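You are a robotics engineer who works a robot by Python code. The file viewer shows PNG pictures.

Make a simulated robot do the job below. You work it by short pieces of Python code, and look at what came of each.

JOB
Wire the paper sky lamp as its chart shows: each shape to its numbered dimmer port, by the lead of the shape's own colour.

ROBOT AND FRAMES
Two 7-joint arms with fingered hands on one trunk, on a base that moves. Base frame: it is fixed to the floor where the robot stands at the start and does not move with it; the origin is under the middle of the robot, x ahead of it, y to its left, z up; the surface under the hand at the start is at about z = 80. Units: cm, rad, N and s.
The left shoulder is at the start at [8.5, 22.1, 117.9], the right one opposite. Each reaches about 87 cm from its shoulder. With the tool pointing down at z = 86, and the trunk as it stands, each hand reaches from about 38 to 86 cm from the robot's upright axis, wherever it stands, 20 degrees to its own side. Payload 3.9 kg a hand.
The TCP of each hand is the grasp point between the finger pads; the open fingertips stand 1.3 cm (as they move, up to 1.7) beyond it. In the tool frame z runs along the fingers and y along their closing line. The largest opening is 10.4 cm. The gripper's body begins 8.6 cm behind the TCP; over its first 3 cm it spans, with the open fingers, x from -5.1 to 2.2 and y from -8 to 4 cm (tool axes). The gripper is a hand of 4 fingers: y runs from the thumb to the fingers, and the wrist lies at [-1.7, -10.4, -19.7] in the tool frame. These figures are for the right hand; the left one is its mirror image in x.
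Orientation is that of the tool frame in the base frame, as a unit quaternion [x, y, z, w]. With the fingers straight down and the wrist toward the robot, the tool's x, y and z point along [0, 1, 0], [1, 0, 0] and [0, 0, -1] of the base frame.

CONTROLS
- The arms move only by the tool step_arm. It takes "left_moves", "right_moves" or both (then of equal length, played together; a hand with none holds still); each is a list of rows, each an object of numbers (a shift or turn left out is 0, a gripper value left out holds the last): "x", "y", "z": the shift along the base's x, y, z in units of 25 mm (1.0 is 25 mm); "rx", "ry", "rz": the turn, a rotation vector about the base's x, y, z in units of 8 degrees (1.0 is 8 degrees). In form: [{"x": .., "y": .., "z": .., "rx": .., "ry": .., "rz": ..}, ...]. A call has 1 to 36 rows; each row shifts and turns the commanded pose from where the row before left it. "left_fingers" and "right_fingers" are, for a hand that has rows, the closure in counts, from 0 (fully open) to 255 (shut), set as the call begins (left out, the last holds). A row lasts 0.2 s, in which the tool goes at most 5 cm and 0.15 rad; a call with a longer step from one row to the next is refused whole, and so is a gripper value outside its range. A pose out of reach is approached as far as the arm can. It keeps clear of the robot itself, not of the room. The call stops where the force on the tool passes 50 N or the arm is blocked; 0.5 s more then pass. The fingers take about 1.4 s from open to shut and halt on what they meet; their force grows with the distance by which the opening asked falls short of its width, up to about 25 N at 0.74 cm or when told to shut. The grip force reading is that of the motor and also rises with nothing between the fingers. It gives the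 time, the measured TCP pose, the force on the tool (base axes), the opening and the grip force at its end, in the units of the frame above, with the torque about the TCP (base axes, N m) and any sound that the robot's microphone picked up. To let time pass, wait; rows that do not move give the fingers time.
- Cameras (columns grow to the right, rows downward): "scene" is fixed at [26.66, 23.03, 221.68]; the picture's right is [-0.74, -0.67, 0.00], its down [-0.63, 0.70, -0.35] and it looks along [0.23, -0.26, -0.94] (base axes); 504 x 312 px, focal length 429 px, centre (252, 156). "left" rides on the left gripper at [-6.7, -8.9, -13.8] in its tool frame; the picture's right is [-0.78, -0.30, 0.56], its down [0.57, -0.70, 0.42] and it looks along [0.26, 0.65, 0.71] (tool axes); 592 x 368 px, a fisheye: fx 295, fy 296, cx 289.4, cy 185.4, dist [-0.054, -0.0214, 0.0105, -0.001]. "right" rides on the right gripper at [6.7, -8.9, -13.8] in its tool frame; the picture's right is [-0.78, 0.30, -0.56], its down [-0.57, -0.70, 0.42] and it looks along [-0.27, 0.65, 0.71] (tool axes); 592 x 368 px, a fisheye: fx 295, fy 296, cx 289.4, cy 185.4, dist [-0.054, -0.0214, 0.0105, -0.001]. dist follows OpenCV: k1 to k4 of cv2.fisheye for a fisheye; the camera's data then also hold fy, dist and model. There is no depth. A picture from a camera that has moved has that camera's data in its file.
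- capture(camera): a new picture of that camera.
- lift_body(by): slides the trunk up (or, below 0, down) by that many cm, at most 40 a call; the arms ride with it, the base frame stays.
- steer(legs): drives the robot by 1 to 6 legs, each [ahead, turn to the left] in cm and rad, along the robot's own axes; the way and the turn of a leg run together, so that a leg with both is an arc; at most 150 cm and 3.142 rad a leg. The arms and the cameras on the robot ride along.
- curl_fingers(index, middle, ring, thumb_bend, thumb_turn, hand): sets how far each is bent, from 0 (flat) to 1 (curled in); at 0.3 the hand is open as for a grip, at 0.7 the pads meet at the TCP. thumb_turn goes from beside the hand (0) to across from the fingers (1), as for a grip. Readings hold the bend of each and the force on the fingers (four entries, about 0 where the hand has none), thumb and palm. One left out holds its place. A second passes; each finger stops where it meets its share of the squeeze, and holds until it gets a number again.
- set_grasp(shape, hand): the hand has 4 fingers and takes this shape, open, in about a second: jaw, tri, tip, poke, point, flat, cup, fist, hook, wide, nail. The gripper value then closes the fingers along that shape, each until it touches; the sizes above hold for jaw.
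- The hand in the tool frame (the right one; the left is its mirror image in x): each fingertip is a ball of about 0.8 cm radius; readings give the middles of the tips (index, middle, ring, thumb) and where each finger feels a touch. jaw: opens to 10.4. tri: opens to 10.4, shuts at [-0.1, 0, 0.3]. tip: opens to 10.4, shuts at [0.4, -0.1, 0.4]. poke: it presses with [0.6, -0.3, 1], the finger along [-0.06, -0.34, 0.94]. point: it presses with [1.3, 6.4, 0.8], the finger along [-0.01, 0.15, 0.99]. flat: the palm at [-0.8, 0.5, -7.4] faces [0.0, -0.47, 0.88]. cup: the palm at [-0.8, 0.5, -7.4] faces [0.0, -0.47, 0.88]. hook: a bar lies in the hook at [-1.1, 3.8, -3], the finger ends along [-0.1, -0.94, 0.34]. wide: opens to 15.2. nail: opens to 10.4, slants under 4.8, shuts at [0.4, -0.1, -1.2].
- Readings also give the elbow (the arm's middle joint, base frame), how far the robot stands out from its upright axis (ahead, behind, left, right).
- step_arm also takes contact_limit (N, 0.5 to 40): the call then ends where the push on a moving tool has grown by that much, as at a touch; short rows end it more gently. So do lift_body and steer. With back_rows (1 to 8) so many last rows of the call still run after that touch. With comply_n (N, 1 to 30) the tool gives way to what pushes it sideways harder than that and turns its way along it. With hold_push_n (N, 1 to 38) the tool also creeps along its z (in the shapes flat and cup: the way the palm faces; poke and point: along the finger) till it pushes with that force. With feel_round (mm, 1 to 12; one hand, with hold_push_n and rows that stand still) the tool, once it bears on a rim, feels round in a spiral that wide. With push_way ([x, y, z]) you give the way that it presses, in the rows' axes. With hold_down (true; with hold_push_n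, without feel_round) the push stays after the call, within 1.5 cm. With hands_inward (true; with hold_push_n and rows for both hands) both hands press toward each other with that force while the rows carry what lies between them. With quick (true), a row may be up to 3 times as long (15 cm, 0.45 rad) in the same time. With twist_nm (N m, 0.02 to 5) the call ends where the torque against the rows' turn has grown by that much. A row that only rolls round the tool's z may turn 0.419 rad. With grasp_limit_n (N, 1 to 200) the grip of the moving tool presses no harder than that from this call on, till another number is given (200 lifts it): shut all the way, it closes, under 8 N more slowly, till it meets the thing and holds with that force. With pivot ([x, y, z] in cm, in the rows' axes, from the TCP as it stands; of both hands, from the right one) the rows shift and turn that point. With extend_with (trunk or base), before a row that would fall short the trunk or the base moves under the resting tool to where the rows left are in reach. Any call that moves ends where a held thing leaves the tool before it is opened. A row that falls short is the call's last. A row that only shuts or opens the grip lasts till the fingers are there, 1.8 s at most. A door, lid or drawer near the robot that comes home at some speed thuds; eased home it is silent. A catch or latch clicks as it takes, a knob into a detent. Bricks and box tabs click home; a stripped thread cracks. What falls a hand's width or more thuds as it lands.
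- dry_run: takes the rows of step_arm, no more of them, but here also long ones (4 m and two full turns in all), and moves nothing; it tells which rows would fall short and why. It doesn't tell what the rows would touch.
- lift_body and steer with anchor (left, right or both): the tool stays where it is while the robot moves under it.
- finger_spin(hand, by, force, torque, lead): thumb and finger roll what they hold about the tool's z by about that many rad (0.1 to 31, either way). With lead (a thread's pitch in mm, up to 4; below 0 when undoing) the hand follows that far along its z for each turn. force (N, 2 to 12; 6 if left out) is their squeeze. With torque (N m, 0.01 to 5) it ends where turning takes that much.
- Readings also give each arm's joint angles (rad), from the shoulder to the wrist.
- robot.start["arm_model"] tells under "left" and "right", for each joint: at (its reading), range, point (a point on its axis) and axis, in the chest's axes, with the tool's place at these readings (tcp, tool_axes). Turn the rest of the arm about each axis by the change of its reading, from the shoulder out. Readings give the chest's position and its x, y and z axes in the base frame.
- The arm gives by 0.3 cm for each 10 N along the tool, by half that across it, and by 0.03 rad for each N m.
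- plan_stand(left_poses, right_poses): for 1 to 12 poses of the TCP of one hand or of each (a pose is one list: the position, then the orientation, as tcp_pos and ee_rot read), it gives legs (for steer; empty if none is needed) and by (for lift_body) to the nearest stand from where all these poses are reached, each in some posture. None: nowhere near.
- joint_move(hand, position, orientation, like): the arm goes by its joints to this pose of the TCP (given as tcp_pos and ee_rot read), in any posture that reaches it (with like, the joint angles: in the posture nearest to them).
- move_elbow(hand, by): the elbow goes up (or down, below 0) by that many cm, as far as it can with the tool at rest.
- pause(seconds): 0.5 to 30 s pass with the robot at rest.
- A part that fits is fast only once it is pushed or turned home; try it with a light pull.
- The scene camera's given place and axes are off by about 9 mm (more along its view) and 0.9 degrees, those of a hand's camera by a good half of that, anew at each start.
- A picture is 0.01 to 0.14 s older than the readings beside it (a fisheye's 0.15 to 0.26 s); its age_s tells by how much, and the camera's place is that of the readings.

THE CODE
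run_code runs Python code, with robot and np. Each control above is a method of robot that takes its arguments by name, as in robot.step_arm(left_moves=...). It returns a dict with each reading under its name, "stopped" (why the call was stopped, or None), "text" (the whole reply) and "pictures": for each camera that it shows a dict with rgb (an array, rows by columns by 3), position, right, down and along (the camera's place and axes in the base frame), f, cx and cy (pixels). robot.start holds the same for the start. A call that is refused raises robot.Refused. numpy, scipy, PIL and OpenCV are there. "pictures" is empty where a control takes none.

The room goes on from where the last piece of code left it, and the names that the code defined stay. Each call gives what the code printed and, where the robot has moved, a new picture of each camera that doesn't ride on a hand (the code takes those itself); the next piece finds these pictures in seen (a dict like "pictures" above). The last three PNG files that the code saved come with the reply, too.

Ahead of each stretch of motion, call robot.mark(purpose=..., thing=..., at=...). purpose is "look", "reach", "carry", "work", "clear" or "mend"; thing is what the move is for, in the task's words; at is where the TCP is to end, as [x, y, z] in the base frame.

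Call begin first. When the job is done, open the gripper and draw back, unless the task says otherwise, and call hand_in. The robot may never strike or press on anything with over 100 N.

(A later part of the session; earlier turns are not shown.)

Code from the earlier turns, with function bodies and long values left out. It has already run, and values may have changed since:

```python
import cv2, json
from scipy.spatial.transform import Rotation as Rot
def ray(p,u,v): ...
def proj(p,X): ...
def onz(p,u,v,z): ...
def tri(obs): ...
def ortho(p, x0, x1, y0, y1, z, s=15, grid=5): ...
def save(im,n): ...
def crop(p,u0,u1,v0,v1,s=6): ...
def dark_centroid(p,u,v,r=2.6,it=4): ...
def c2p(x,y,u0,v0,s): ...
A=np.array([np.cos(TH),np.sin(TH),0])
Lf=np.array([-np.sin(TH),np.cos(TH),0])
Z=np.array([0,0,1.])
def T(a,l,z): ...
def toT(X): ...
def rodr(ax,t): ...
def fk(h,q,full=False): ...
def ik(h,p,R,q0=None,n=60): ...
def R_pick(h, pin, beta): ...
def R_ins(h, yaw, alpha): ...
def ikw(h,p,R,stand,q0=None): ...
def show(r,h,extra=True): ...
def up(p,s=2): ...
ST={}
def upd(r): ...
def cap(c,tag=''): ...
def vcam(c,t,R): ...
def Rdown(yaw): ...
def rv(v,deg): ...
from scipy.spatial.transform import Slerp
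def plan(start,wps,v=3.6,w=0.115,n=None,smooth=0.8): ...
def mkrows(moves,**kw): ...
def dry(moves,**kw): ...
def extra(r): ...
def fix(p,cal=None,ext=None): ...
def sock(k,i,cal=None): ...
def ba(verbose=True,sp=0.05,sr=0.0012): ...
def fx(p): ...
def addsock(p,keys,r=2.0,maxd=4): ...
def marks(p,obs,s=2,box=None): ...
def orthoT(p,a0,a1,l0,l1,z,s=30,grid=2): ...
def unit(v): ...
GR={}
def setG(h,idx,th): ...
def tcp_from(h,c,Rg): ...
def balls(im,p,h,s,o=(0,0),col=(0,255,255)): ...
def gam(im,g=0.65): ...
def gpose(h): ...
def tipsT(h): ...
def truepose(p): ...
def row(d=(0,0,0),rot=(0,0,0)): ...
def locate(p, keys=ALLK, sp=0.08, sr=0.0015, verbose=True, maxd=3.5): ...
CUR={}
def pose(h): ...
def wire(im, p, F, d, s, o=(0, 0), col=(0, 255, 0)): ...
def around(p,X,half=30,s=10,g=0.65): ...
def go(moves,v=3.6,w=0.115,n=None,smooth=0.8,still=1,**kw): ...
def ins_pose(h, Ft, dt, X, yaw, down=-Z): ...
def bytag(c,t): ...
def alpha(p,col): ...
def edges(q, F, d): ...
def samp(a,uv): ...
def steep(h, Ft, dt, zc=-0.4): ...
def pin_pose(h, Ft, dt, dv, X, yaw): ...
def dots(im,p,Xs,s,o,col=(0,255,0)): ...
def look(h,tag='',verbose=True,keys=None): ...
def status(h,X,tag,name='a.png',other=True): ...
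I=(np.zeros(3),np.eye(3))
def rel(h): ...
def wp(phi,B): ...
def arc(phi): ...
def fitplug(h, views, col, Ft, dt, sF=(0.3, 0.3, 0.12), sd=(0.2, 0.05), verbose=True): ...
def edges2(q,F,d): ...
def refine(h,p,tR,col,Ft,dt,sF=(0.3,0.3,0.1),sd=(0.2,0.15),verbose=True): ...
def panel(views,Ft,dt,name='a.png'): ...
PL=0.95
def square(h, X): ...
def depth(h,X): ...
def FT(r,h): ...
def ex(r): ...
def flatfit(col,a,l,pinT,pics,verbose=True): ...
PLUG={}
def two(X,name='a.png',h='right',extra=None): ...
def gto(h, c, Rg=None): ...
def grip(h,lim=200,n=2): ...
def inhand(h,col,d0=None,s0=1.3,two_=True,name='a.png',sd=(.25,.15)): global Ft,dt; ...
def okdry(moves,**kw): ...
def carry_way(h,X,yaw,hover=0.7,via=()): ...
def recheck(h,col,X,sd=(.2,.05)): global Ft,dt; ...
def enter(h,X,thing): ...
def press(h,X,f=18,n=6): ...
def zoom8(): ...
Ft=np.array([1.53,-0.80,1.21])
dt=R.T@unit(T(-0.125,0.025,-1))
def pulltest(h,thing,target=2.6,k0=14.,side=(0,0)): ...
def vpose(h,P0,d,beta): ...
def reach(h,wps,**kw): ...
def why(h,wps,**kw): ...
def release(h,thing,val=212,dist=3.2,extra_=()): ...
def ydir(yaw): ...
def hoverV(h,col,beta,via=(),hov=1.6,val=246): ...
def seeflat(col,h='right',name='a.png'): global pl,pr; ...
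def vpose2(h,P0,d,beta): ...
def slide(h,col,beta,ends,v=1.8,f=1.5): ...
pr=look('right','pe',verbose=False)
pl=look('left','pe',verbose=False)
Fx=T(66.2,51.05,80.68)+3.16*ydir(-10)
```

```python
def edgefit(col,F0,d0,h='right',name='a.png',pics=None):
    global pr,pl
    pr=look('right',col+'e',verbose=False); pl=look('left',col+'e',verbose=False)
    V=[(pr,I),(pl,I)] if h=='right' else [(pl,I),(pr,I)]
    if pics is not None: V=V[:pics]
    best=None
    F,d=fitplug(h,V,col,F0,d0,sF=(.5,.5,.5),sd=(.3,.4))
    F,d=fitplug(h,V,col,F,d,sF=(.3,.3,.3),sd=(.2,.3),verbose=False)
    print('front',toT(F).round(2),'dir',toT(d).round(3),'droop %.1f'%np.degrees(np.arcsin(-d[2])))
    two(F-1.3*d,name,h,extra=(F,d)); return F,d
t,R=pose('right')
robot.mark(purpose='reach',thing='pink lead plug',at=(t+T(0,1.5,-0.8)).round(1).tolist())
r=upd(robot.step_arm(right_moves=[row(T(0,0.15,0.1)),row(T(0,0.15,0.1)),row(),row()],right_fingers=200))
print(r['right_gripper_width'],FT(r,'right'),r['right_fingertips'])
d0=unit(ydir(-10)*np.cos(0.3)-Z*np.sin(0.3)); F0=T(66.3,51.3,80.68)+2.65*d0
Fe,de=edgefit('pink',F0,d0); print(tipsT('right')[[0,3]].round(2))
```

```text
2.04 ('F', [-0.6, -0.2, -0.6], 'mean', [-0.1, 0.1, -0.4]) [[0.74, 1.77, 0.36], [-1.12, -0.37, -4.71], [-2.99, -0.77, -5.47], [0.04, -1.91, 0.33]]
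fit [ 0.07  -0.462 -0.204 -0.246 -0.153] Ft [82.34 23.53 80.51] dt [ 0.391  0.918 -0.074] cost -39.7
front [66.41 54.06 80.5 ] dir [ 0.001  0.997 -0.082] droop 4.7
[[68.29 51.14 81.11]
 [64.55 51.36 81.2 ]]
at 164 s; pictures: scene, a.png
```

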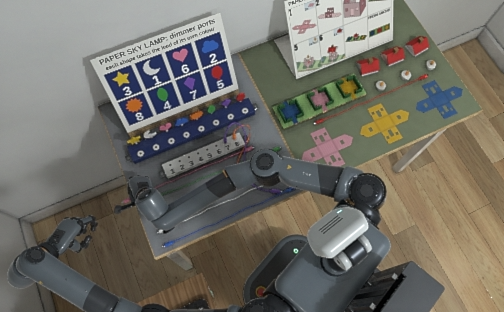

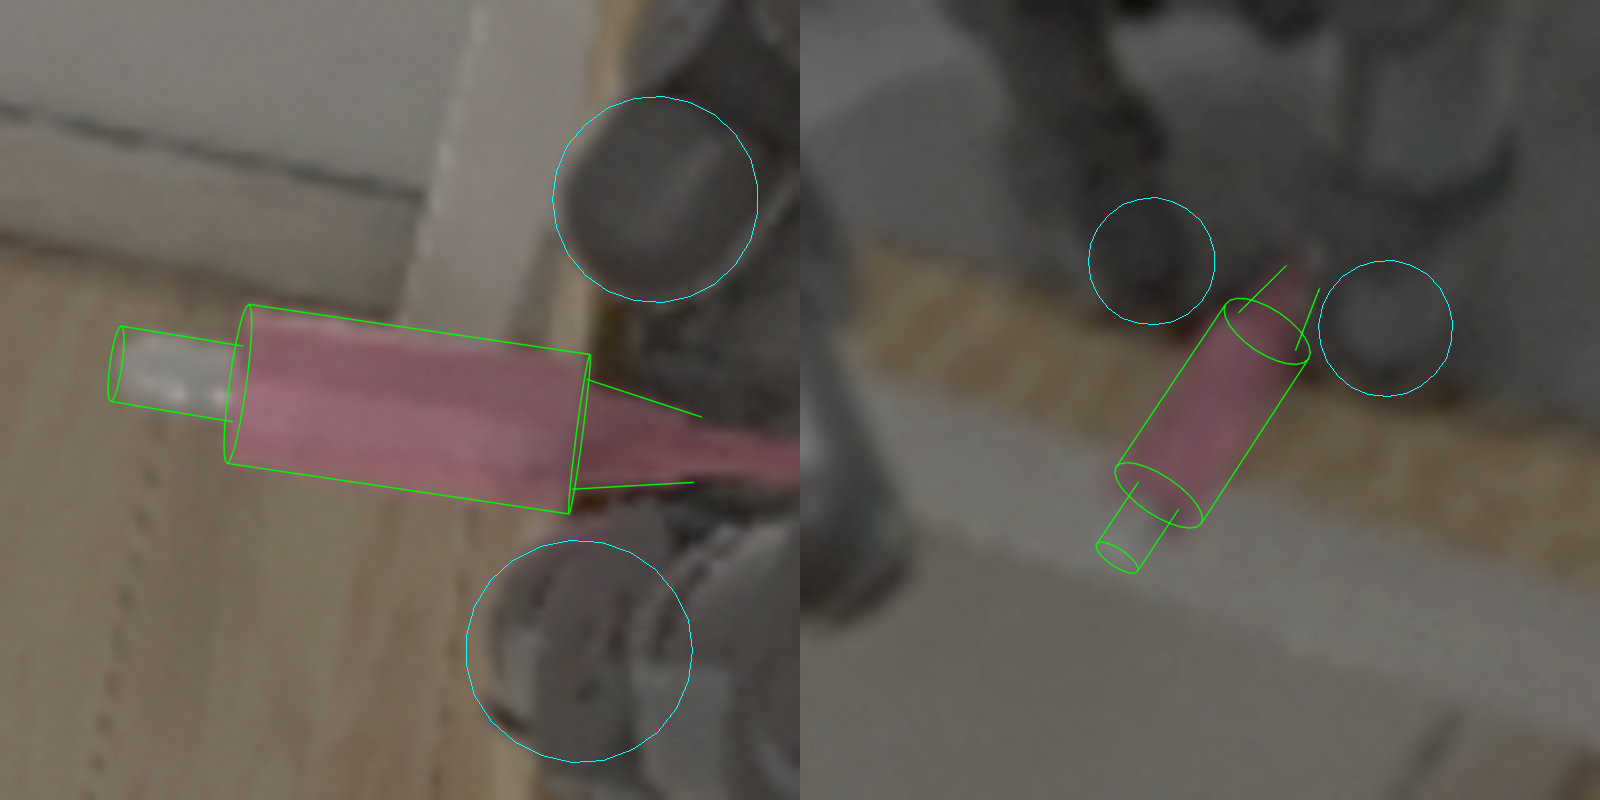

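```python
def deep(h,col,F,d,alpha_=52,bmin=20,s=1.55,dz=0.1,yaw=0,lim=18):
    th=np.degrees(np.arcsin(-d[2])); beta=max(bmin,90-alpha_-th); dh=unit(d*[1,1,0]); dh=rodr(Z,np.radians(yaw))@dh
    Rg=R_pick(h,dh,beta); n=unit(Rg[:,2]-d*(d@Rg[:,2])); c=F-s*d+dz*n
    G=tcp_from(h,c,Rg); t,R=pose(h); up_=G[0]-Rg[:,2]*0.0+Z*max(0.6,t[2]-G[0][2])
    way=[(0.15*t+0.85*up_+0.1*Z,G[1]),G]; print('beta %.0f'%beta,'pinch',toT(c).round(2))
    if not okdry({h:way}): return None
    robot.mark(purpose='reach',thing=col+' lead plug',at=G[0].round(1).tolist())
    r=go({h:way},v=0.9,w=0.09,smooth=0.4,still=1,contact_limit=4); print(tipsT(h)[[0,3]].round(2))
    return r
r=deep('right','pink',Fe,de,yaw=2)
Fe,de=edgefit('pink',Fe,de); print(tipsT('right')[[0,3]].round(2),toT(gpose('right')[0]).round(2),toT(Fe-1.55*de).round(2))
```

```text
beta 33 pinch [66.41 52.51 80.53]
right rows 7 err [-0.01  0.21 -0.14] rot 0.006 w 2.07 ff [0.0, 0.1, 0.0, 0.1, 0.0, 0.1] F [-0.4, 0.1, 0.3]
[[68.4  52.4  80.24]
 [64.63 53.13 80.43]]
fit [ 0.085  0.026  0.059 -0.019 -0.104] Ft [82.35 23.61 80.56] dt [0.376 0.926 0.022] cost -32.5
front [66.37 54.15 80.57] dir [-0.023  0.999  0.022] droop -1.2
[[68.38 52.3  80.46]
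 [64.61 53.02 80.65]] [66.38 52.62 80.6 ] [66.41 52.6  80.53]
at 166 s; pictures: scene, a.png
```

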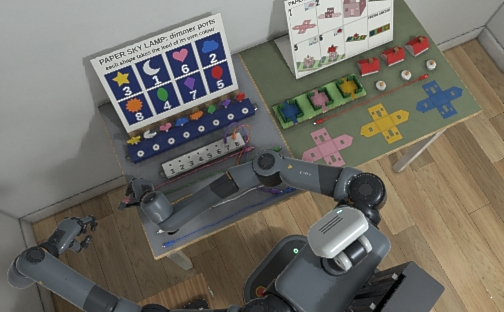

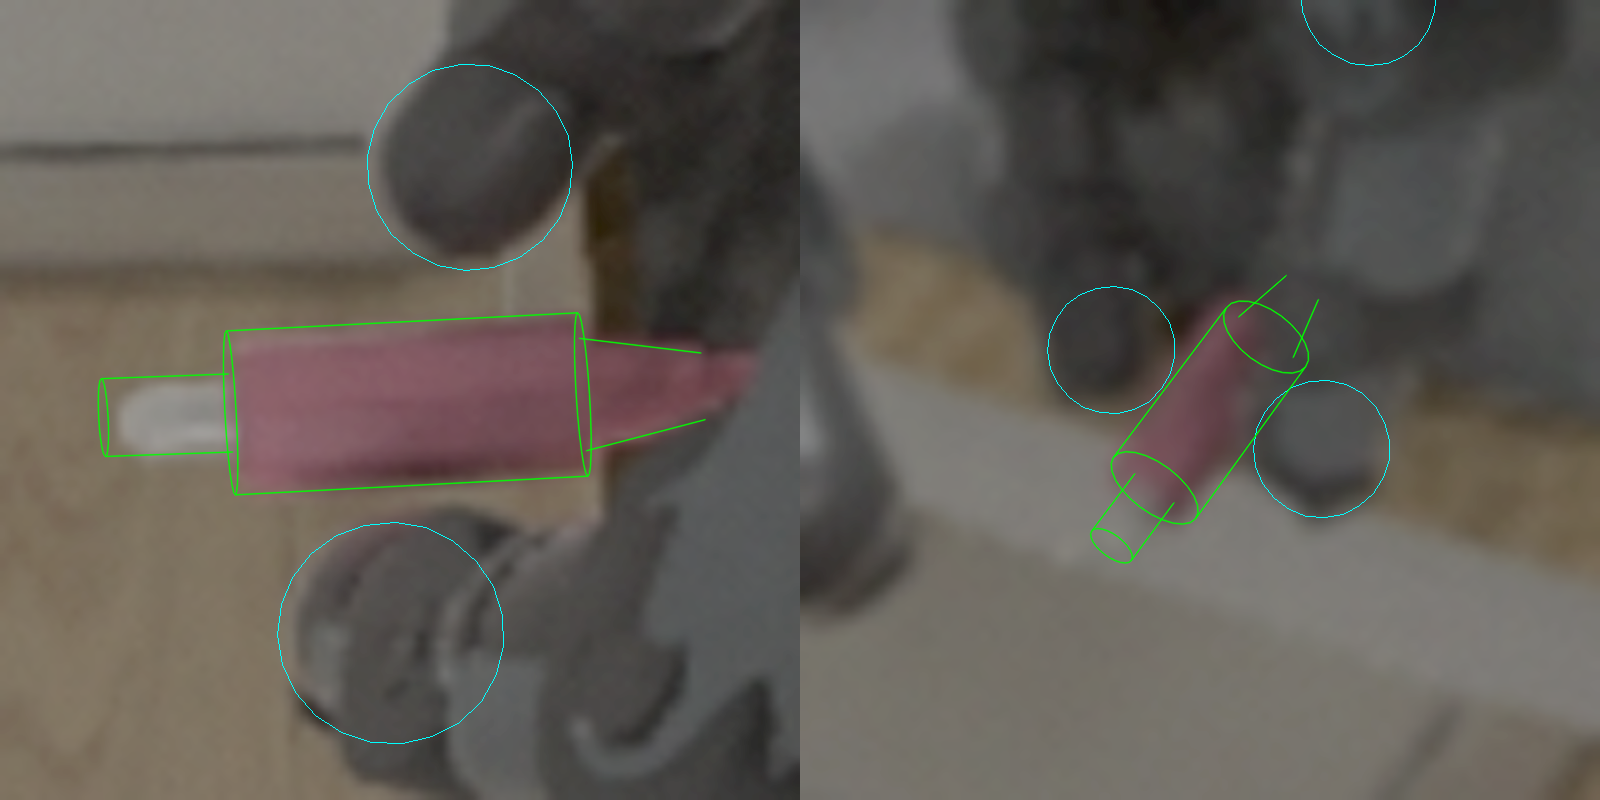

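```python
r=grip('right',18)
pr=look('right','pg',verbose=False); pl=look('left','pg',verbose=False)
inhand('right','pink',d0=de,s0=1.55,two_=True)
```

```text
grip w 0.0 ff [17.9, 0.0, 0.0, 0.0, 17.7, 0.0] ('F', [-1.5, 3.5, 1.4], 'mean', [-0.3, 1.4, 0.6]) tips [0.75, 0.56, 0.45] [-0.49, -1.21, 0.35] touch [[0.44, 0.18, 0.36], None, None, [-0.1, -0.63, 0.32]] []
fit [ 0.019  0.002 -0.016  0.045  0.038] Ft [ 1.14 -1.15  1.27] dt [ 0.634 -0.521  0.572] cost -23.6
coarse dir [-0.214  0.976 -0.052]
pinch behind front 1.57, axis offset along closing 0.00, outward -0.03, angle to closing -2.1, alpha 55.0
refine [-0.101  0.016  0.01  -0.012  0.109  0.036] n [15, 12, 1] med 0.75
fine dir [-0.164  0.975 -0.15 ] cam over plug 1.59
pinch behind front 1.47, axis offset along closing -0.01, outward -0.03, angle to closing -0.1, alpha 49.0
at 168 s; pictures: scene, a.png
```

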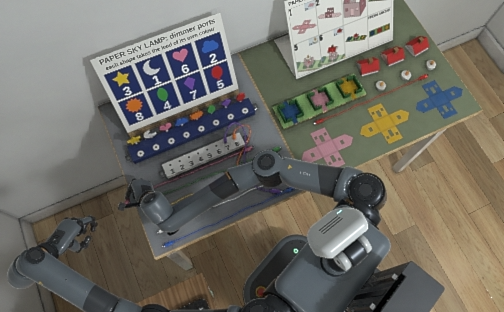

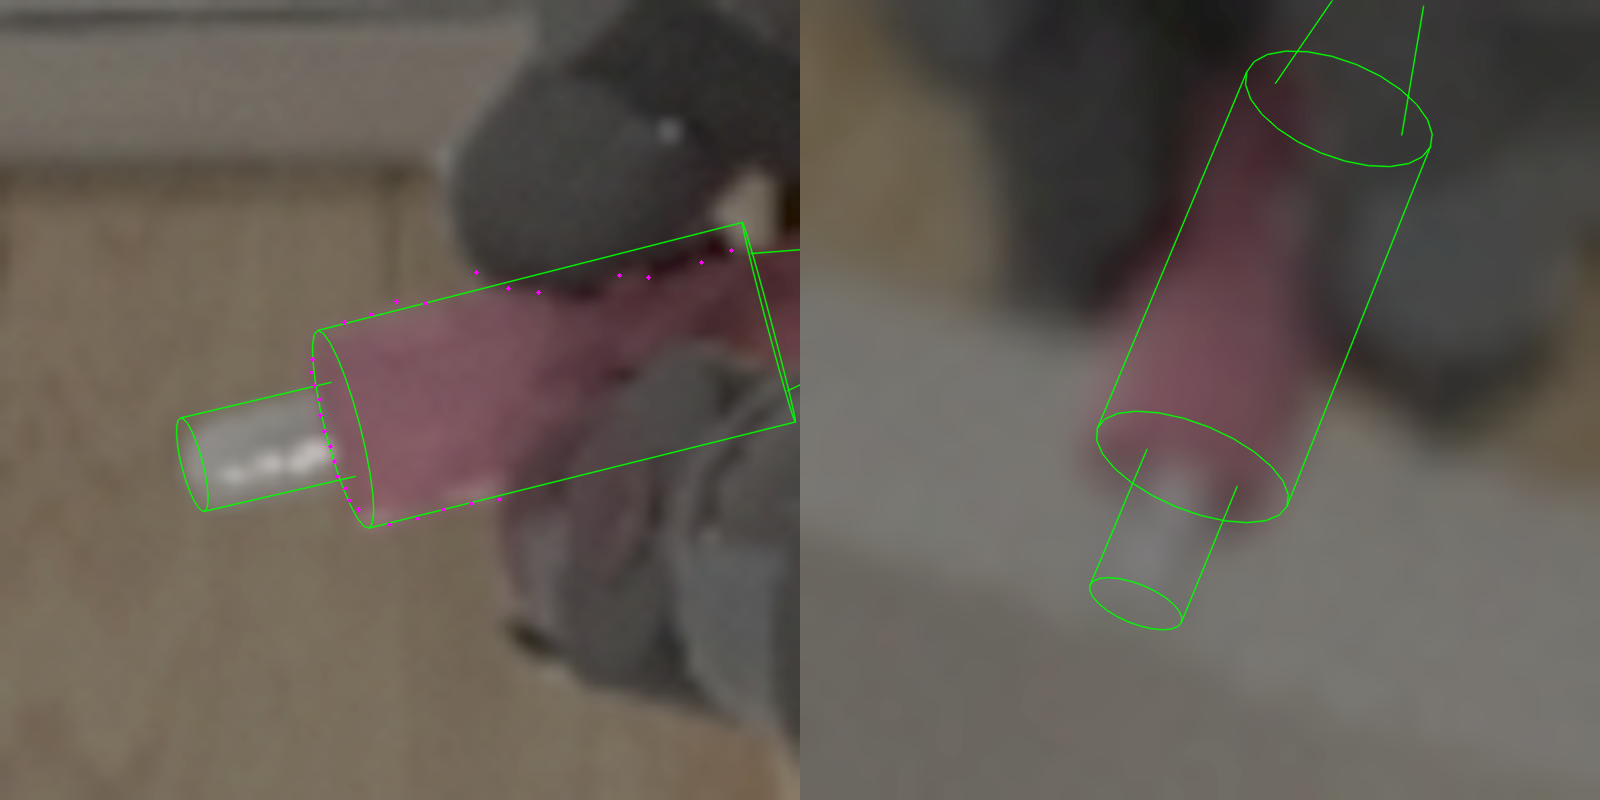

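```python
def carry(h,col,X,name,yaw,via,hover=0.8,v=3.4):
    way=carry_way(h,X,yaw,hover,via)
    if not okdry({h:way}): return None
    robot.mark(purpose='carry',thing=col+' lead plug to '+name,at=way[-1][0].round(1).tolist())
    return go({h:way},v=v,smooth=0.6,still=2)
def hovercheck(h,col,X,both=True):
    global pr,pl,Ft,dt
    pr=look('right',col+'h',verbose=False); pl=look('left',col+'h',verbose=False)
    own,oth=(pr,pl) if h=='right' else (pl,pr); t,R=pose(h); print('n',len(own['ob']),len(oth['ob']))
    F0,d0=Ft.copy(),dt.copy()
    recheck(h,col,X,sd=(.2,.1)); print('dF',(Ft-F0).round(2),'dd',(dt-d0).round(3))
    if both:
        F2,d2=fitplug(h,[(own,(t,R)),(oth,(t,R))],col,Ft,dt,sF=(.1,.1,.15),sd=(.05,.12),verbose=False)
        print('two-view dir',toT(R@d2).round(3),'tip rel',toT(t+R@(F2+PL*d2)-X).round(2))
    rel(h); panel([(own,(t,R)),(oth,(t,R))],Ft,dt)
X6=sock('D',5); t,R=pose('right')
dt=unit(dt+R.T@T(0,0,0.04))
r=carry('right','pink',X6,'dimmer port 6',-10,via=[(t+T(0,0.4,2.0),0.0),(T(65,46,89),0.25),(T(66,30,91),0.75)])
hovercheck('right','pink',X6)
```

```text
right rows 21 err [ 0.01 -0.12 -0.22] rot 0.005 w 0.0 ff [20.9, 0.0, 0.0, 0.0, 20.9, 0.0] F [0.1, -0.2, 0.5]
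n 0 5
refine [ 0.024 -0.101  0.001  0.058  0.075 -0.918] n [10, 13, 0] med 1.04
dir [ 0.1   -0.104 -0.99 ] tip rel [ 0.26 -0.36  0.69]
dF [-0.2   0.02  0.02] dd [-0.115 -0.044  0.067]
two-view dir [ 0.139 -0.09  -0.986] tip rel [ 0.32 -0.37  0.75]
pinch behind front 1.44, axis offset along closing 0.03, outward -0.01, angle to closing -0.8, alpha 45.9
at 172 s; pictures: scene, a.png
```

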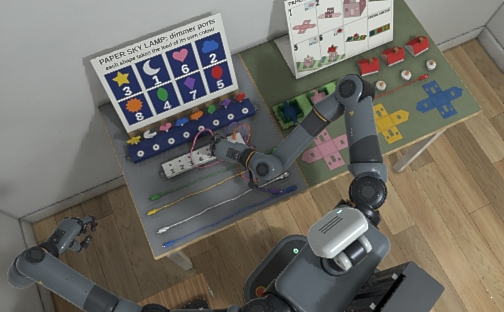

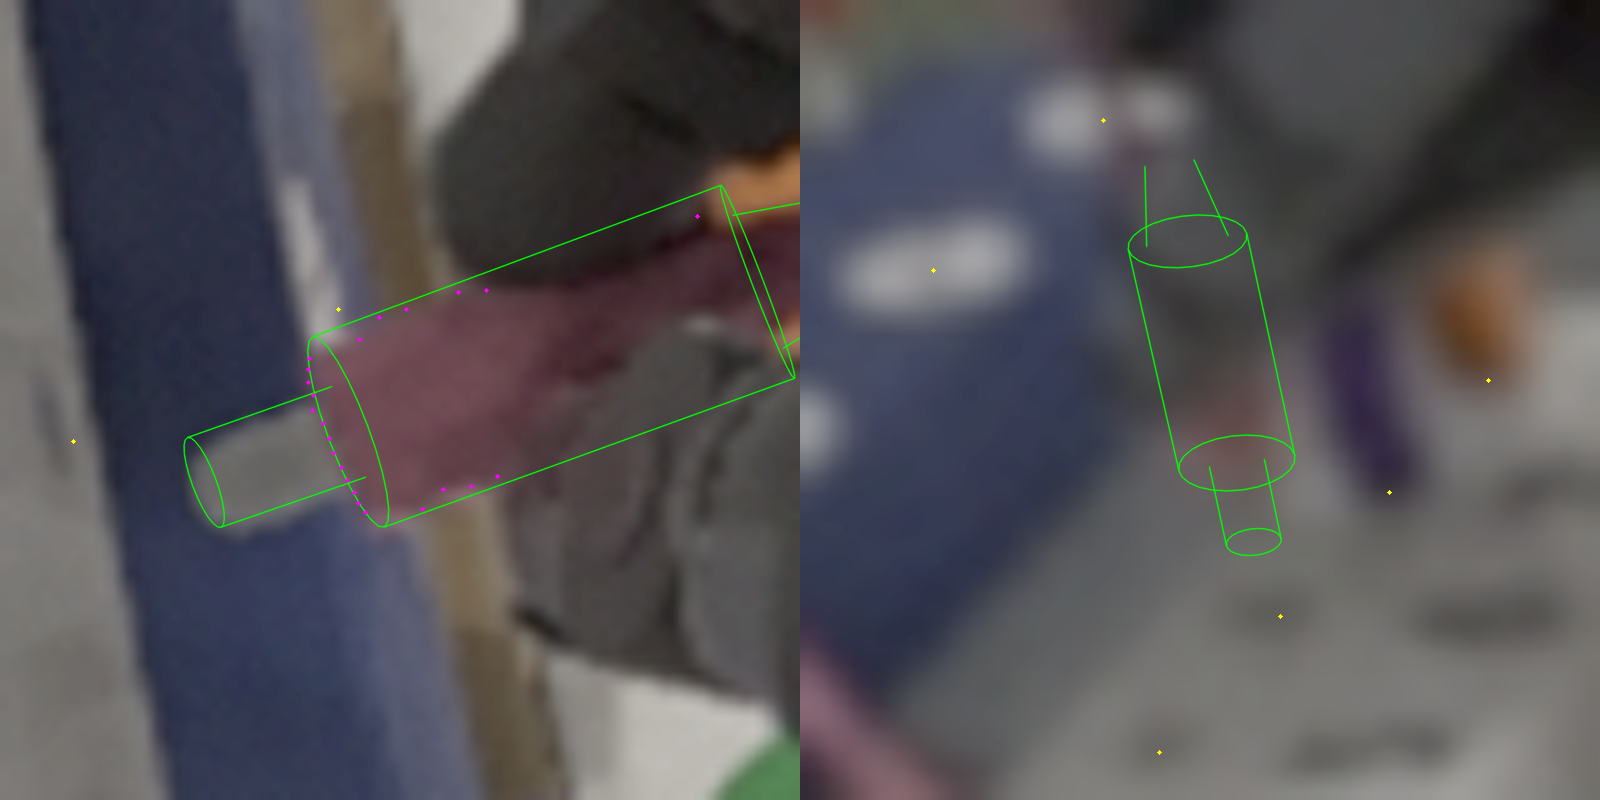

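```python
def aim(h,X,verbose=True):
    # at a grazing view: shift the pose estimate so that the hole is seen where it is
    p=pr if h=='right' else pl
    if len(p['ob'])>=3: return
    q=fx(p); u0,v0=proj(q,X); g=cv2.GaussianBlur(p['rgb'].astype(np.float32).mean(2),(0,0),0.5)
    an=np.linspace(0,2*np.pi,16,endpoint=False); C=np.cos(an)[:,None]*A+np.sin(an)[:,None]*Lf
    inn=proj(q,X+0.2*C)-[u0,v0]; ax=proj(q,X+0.62*np.cross(Z,unit((X-q['position'])*[1,1,0])))-[u0,v0]
    dd=np.arange(-4,4.01,0.125); DU,DV=np.meshgrid(dd,dd)
    def sm(o): return cv2.remap(g,(u0+DU.ravel()[:,None]+o[:,0]).astype(np.float32),(v0+DV.ravel()[:,None]+o[:,1]).astype(np.float32),cv2.INTER_CUBIC)
    nn=unit(np.array([ax[1],-ax[0]]))*2.2
    sc=np.minimum(sm(np.array([ax,-ax])).min(1),sm(np.array([nn,-nn])).min(1))-sm(inn).mean(1); j=sc.argmax()
    w=np.clip(sc-0.6*sc[j],0,None)*(np.hypot(DU.ravel()-DU.ravel()[j],DV.ravel()-DV.ravel()[j])<2.5)
    u,v=u0+w@DU.ravel()/w.sum(),v0+w@DV.ravel()/w.sum()
    d=ray(q,u,v); D=X-q['position']; sh=D-d*(D@d)   # camera shift that brings the ray onto the hole
    if verbose: print('hole px off',round(u-u0,2),round(v-v0,2),'score %.1f'%sc[j],'shift',toT(sh).round(2))
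    if sc[j]<4: return
    t,R=pose(h); CUR[h]=(ST['time_s'],(t+0.85*sh,R)); Rc=np.c_[p['right'],p['down'],p['along']]; p['ext']=p['ext']+np.r_[Rc.T@(0.85*sh),0,0,0]; p['est']=CUR[h][1]
aim('right',X6); print(depth('right',X6))
def zoomX(h,X,name='a.png',others=()):
    p=pr if h=='right' else pl
    a,o,s=around(p,X+0.8*Z,48,9,0.6); b=wire(a.copy(),p,X,-Z,s,o)
    for Y in others: b=wire(b,p,Y,-Z,s,o)
    save(np.concatenate([a,b],1),name)
t,R=pose('right'); dt=R.T@unit(T(0.11,-0.09,-1))
r=enter('right',X6,'pink lead plug into dimmer port 6')
pr=look('right','p6',verbose=False); zoomX('right',X6,others=[sock('D',6)]); print(depth('right',X6),len(pr['ob']))
```

```text
hole px off -2.58 -2.46 score 14.7 shift [ 0.06 -0.17  0.12]
[ 0.31 -0.51  0.79]
enter [ 0.01  0.18 -0.2 ] ('F', [1.0, -1.1, 2.5], 'mean', None) []
[ 0.    0.18 -0.18] 0
at 174 s; pictures: scene, a.png
```

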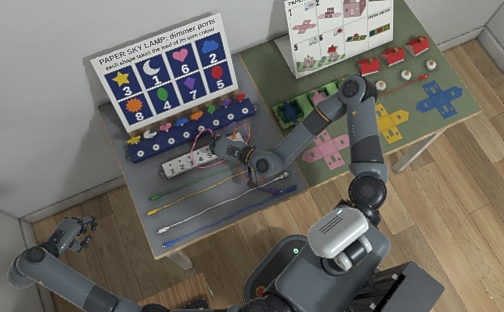

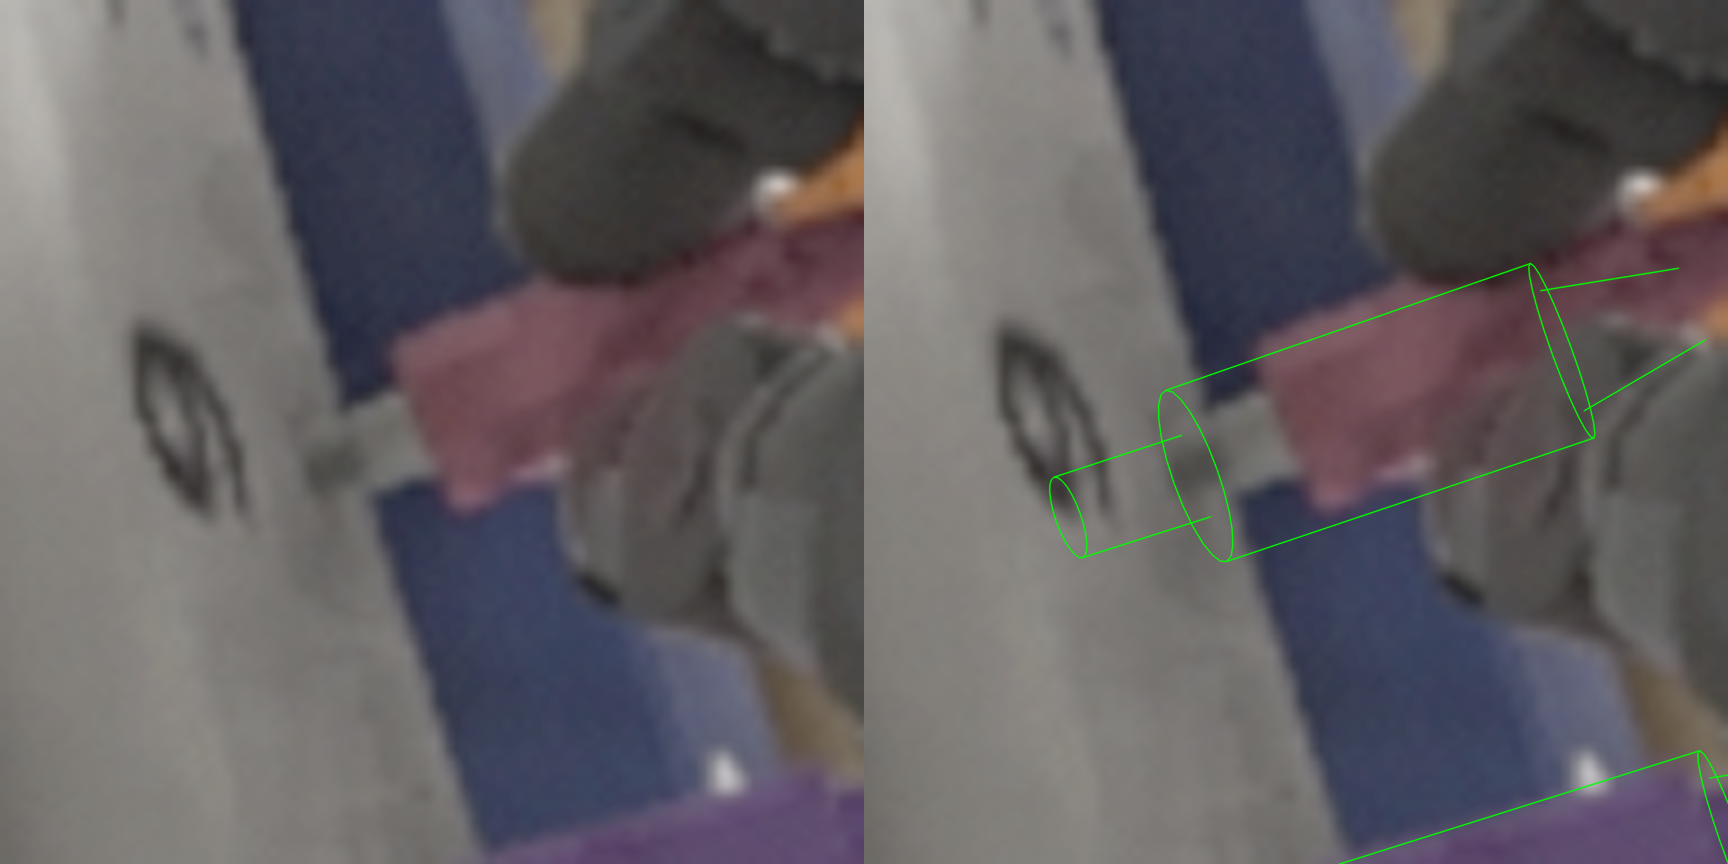

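```python
def home(h,X,side=(0,0),f=17,n=6):
    s=np.array(side,float)/3
    r=upd(robot.step_arm(**{h+'_moves':[row(T(*s,0))]*3+[row()]*(n-3)},hold_push_n=f,push_way=[0,0,-1]))
    print('home',depth(h,X),FT(r,h),r[h+'_finger forces'],ex(r)); return r
r=home('right',X6,(0.04,-0.14))
pr=look('right','p6b',verbose=False); zoomX('right',X6,others=[sock('D',6)])
```

```text
home [-0.04  0.03 -1.09] ('F', [-0.4, -1.1, 11.8], 'mean', [-0.4, -1.6, 12.5]) [21.9, 0.0, 0.1, 0.0, 24.5, 0.1] ['heard: snap']
at 175 s; pictures: scene, a.png
```

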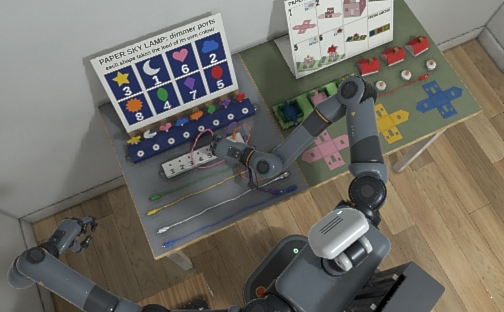

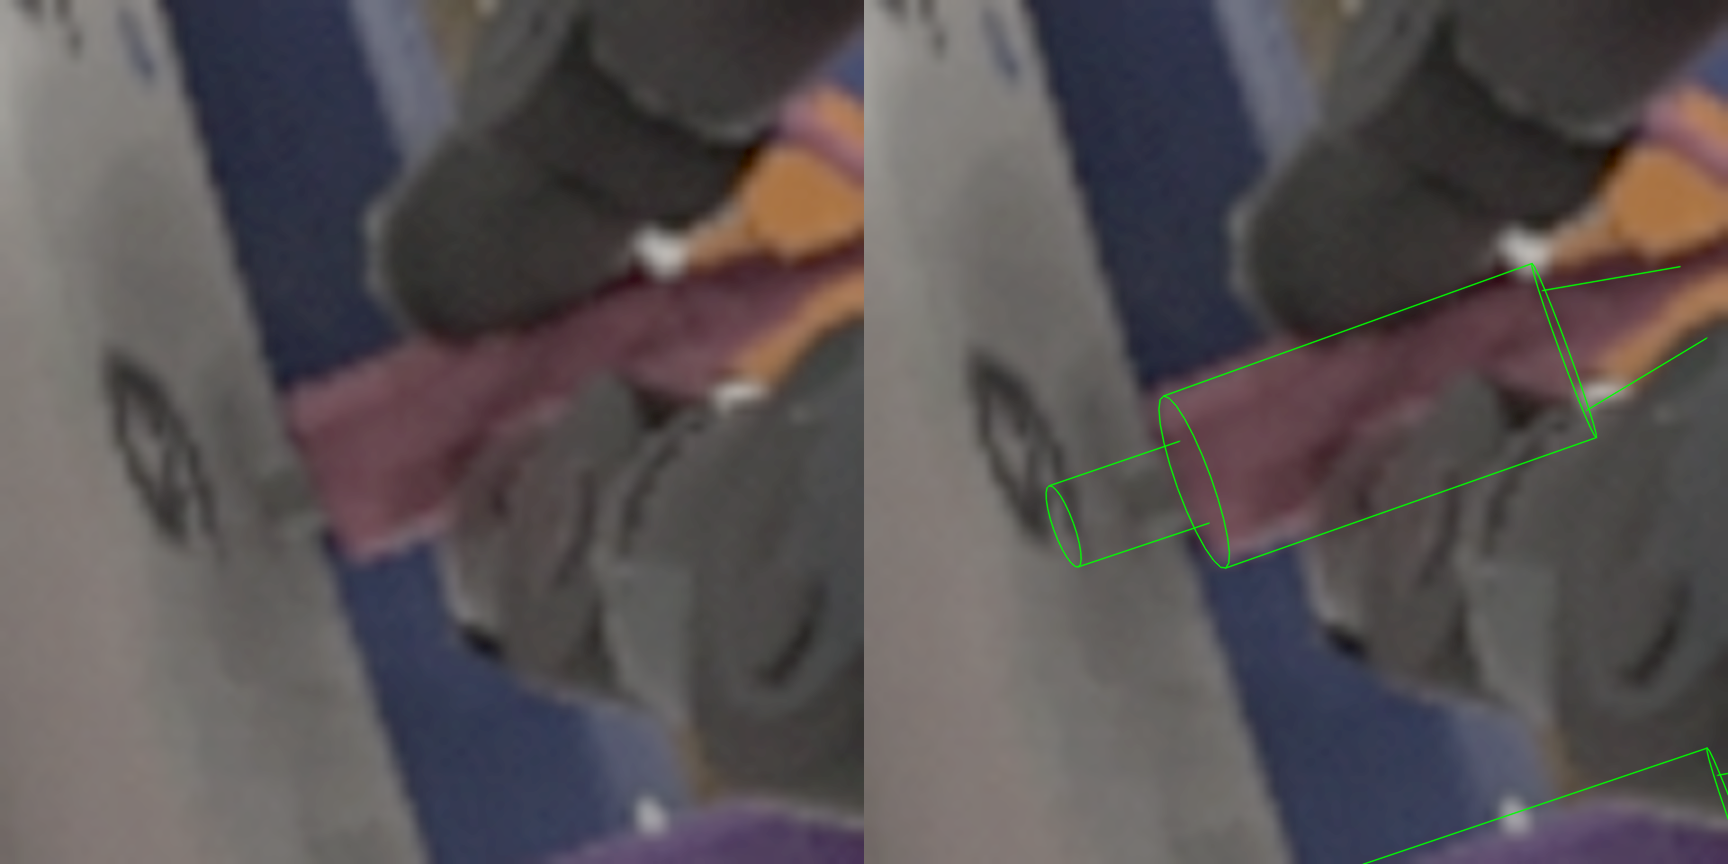

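```python
pr=look('right','p6c',verbose=False); zoomX('right',X6,others=[sock('D',6)])
pl=look('left','p6c',verbose=False); a,o,s=around(pl,X6+Z,22,18); save(wire(a.copy(),pl,X6,-Z,s,o),'b.png')
```

```text
at 175 s; pictures: a.png, b.png
```

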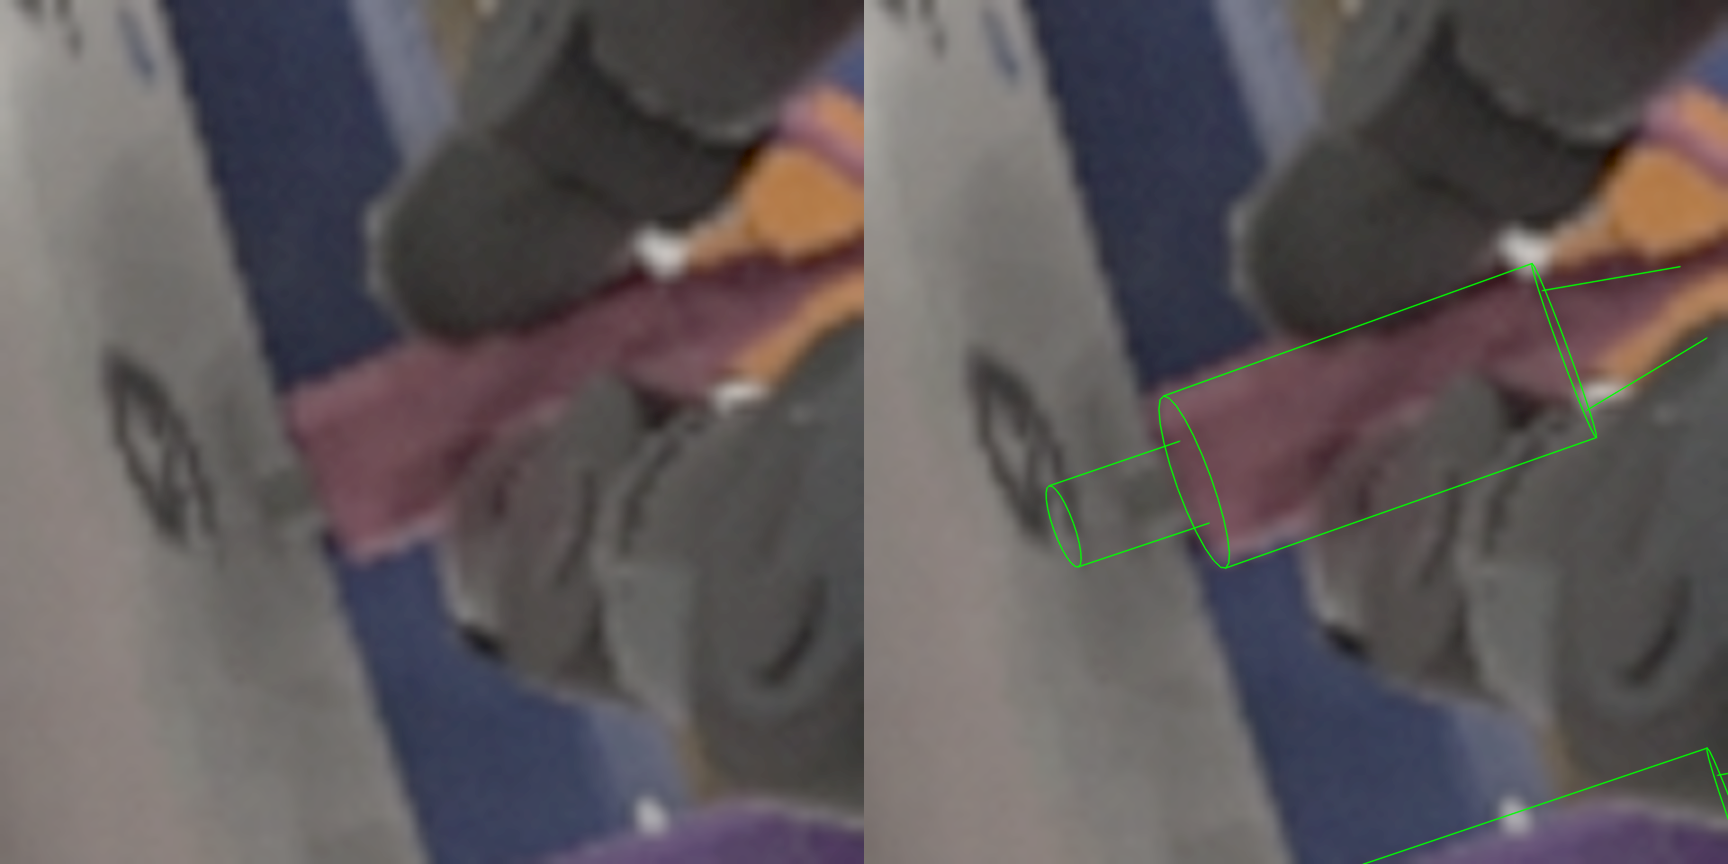

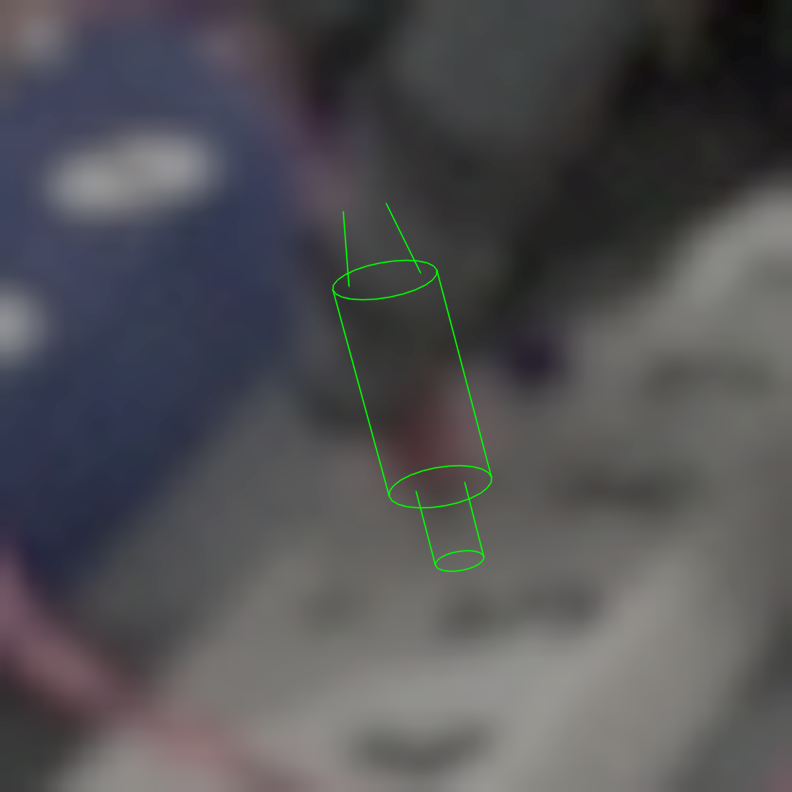

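```python
r=home('right',X6,(0,0),f=13,n=3)
pr=look('right','p6d',verbose=False); zoomX('right',X6,others=[sock('D',6)])
```

```text
home [-0.04  0.04 -1.11] ('F', [-1.5, -3.1, 11.6], 'mean', [-1.4, -2.5, 11.7]) [21.5, 0.1, 0.0, 0.0, 25.7, 0.0] []
at 176 s; pictures: scene, a.png
```

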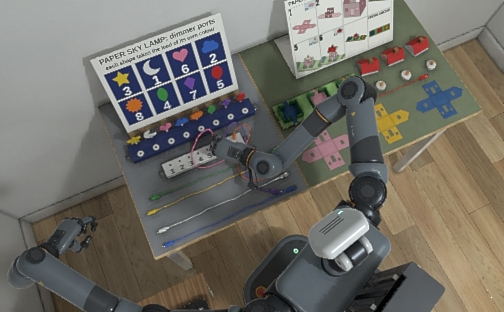

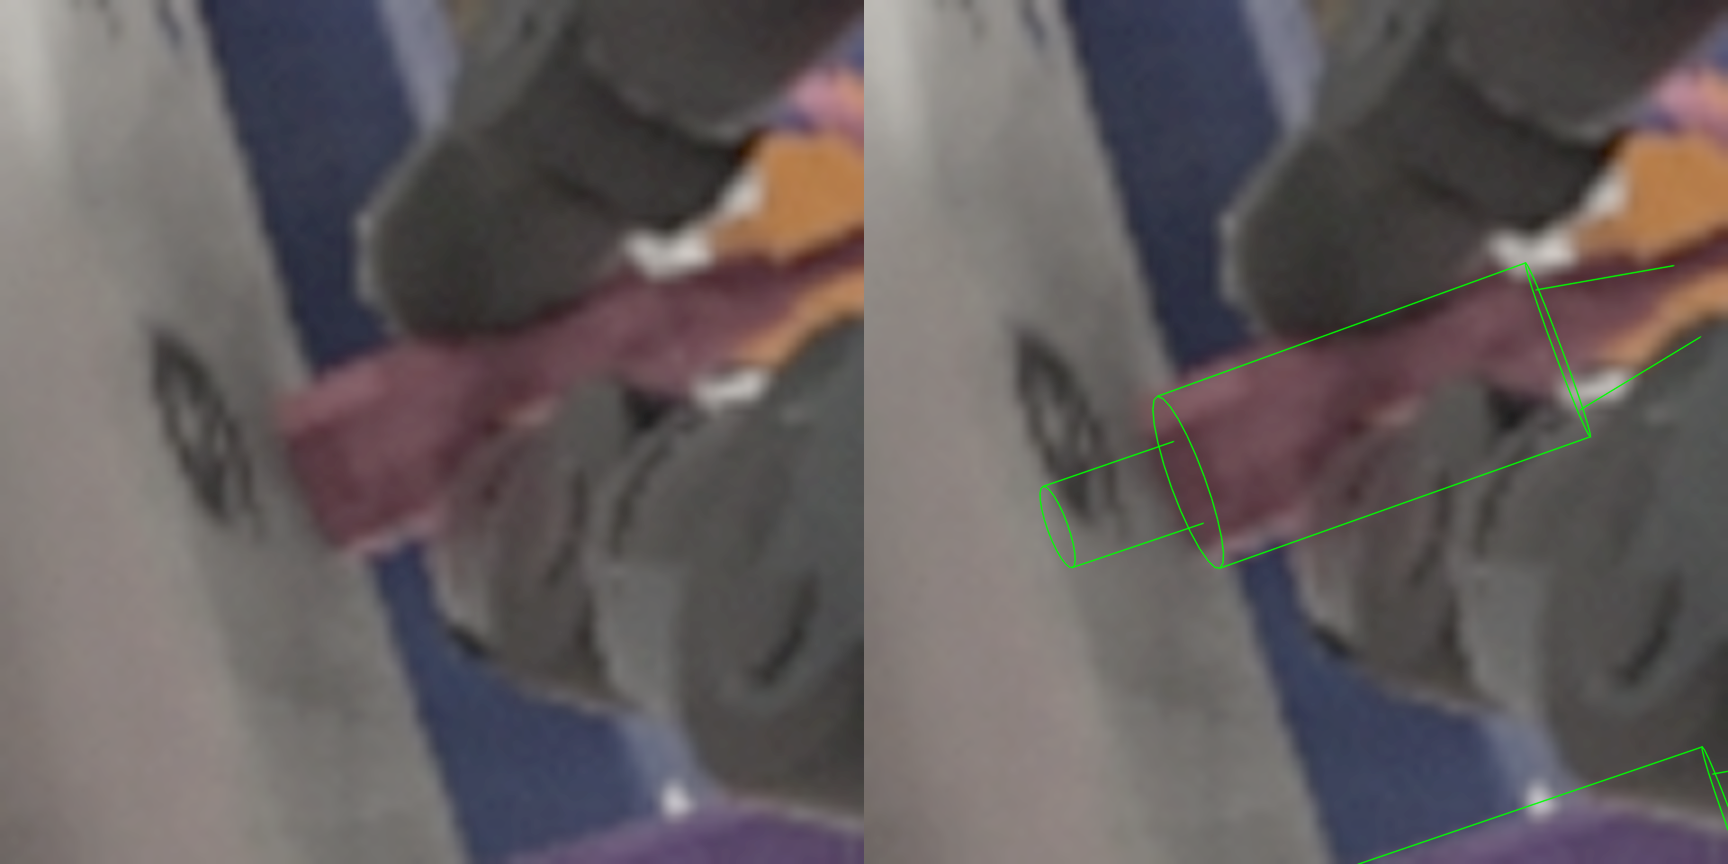

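```python
pulltest('right','pink lead plug in dimmer port 6',side=(-0.04,-0.03))
pr=look('right','p6e',verbose=False); zoomX('right',X6,others=[sock('D',6)])
pl=look('left','p6e',verbose=False); save(gam(crop(pl,270,530,0,230,5),0.7),'b.png')
ps=cap('scene','p6e'); save(gam(crop(ps,130,330,80,260,6),0.75),'c.png')
```

```text
up 0.83 [-0.3 -1.7  1.8] z 84.2 []
up 1.01 [ 0.2 -1.8 -1.5] z 84.38 []
up 1.07 [-0.2 -0.6 -2.6] z 84.39 []
at 179 s; pictures: scene, a.png, b.png, c.png
```

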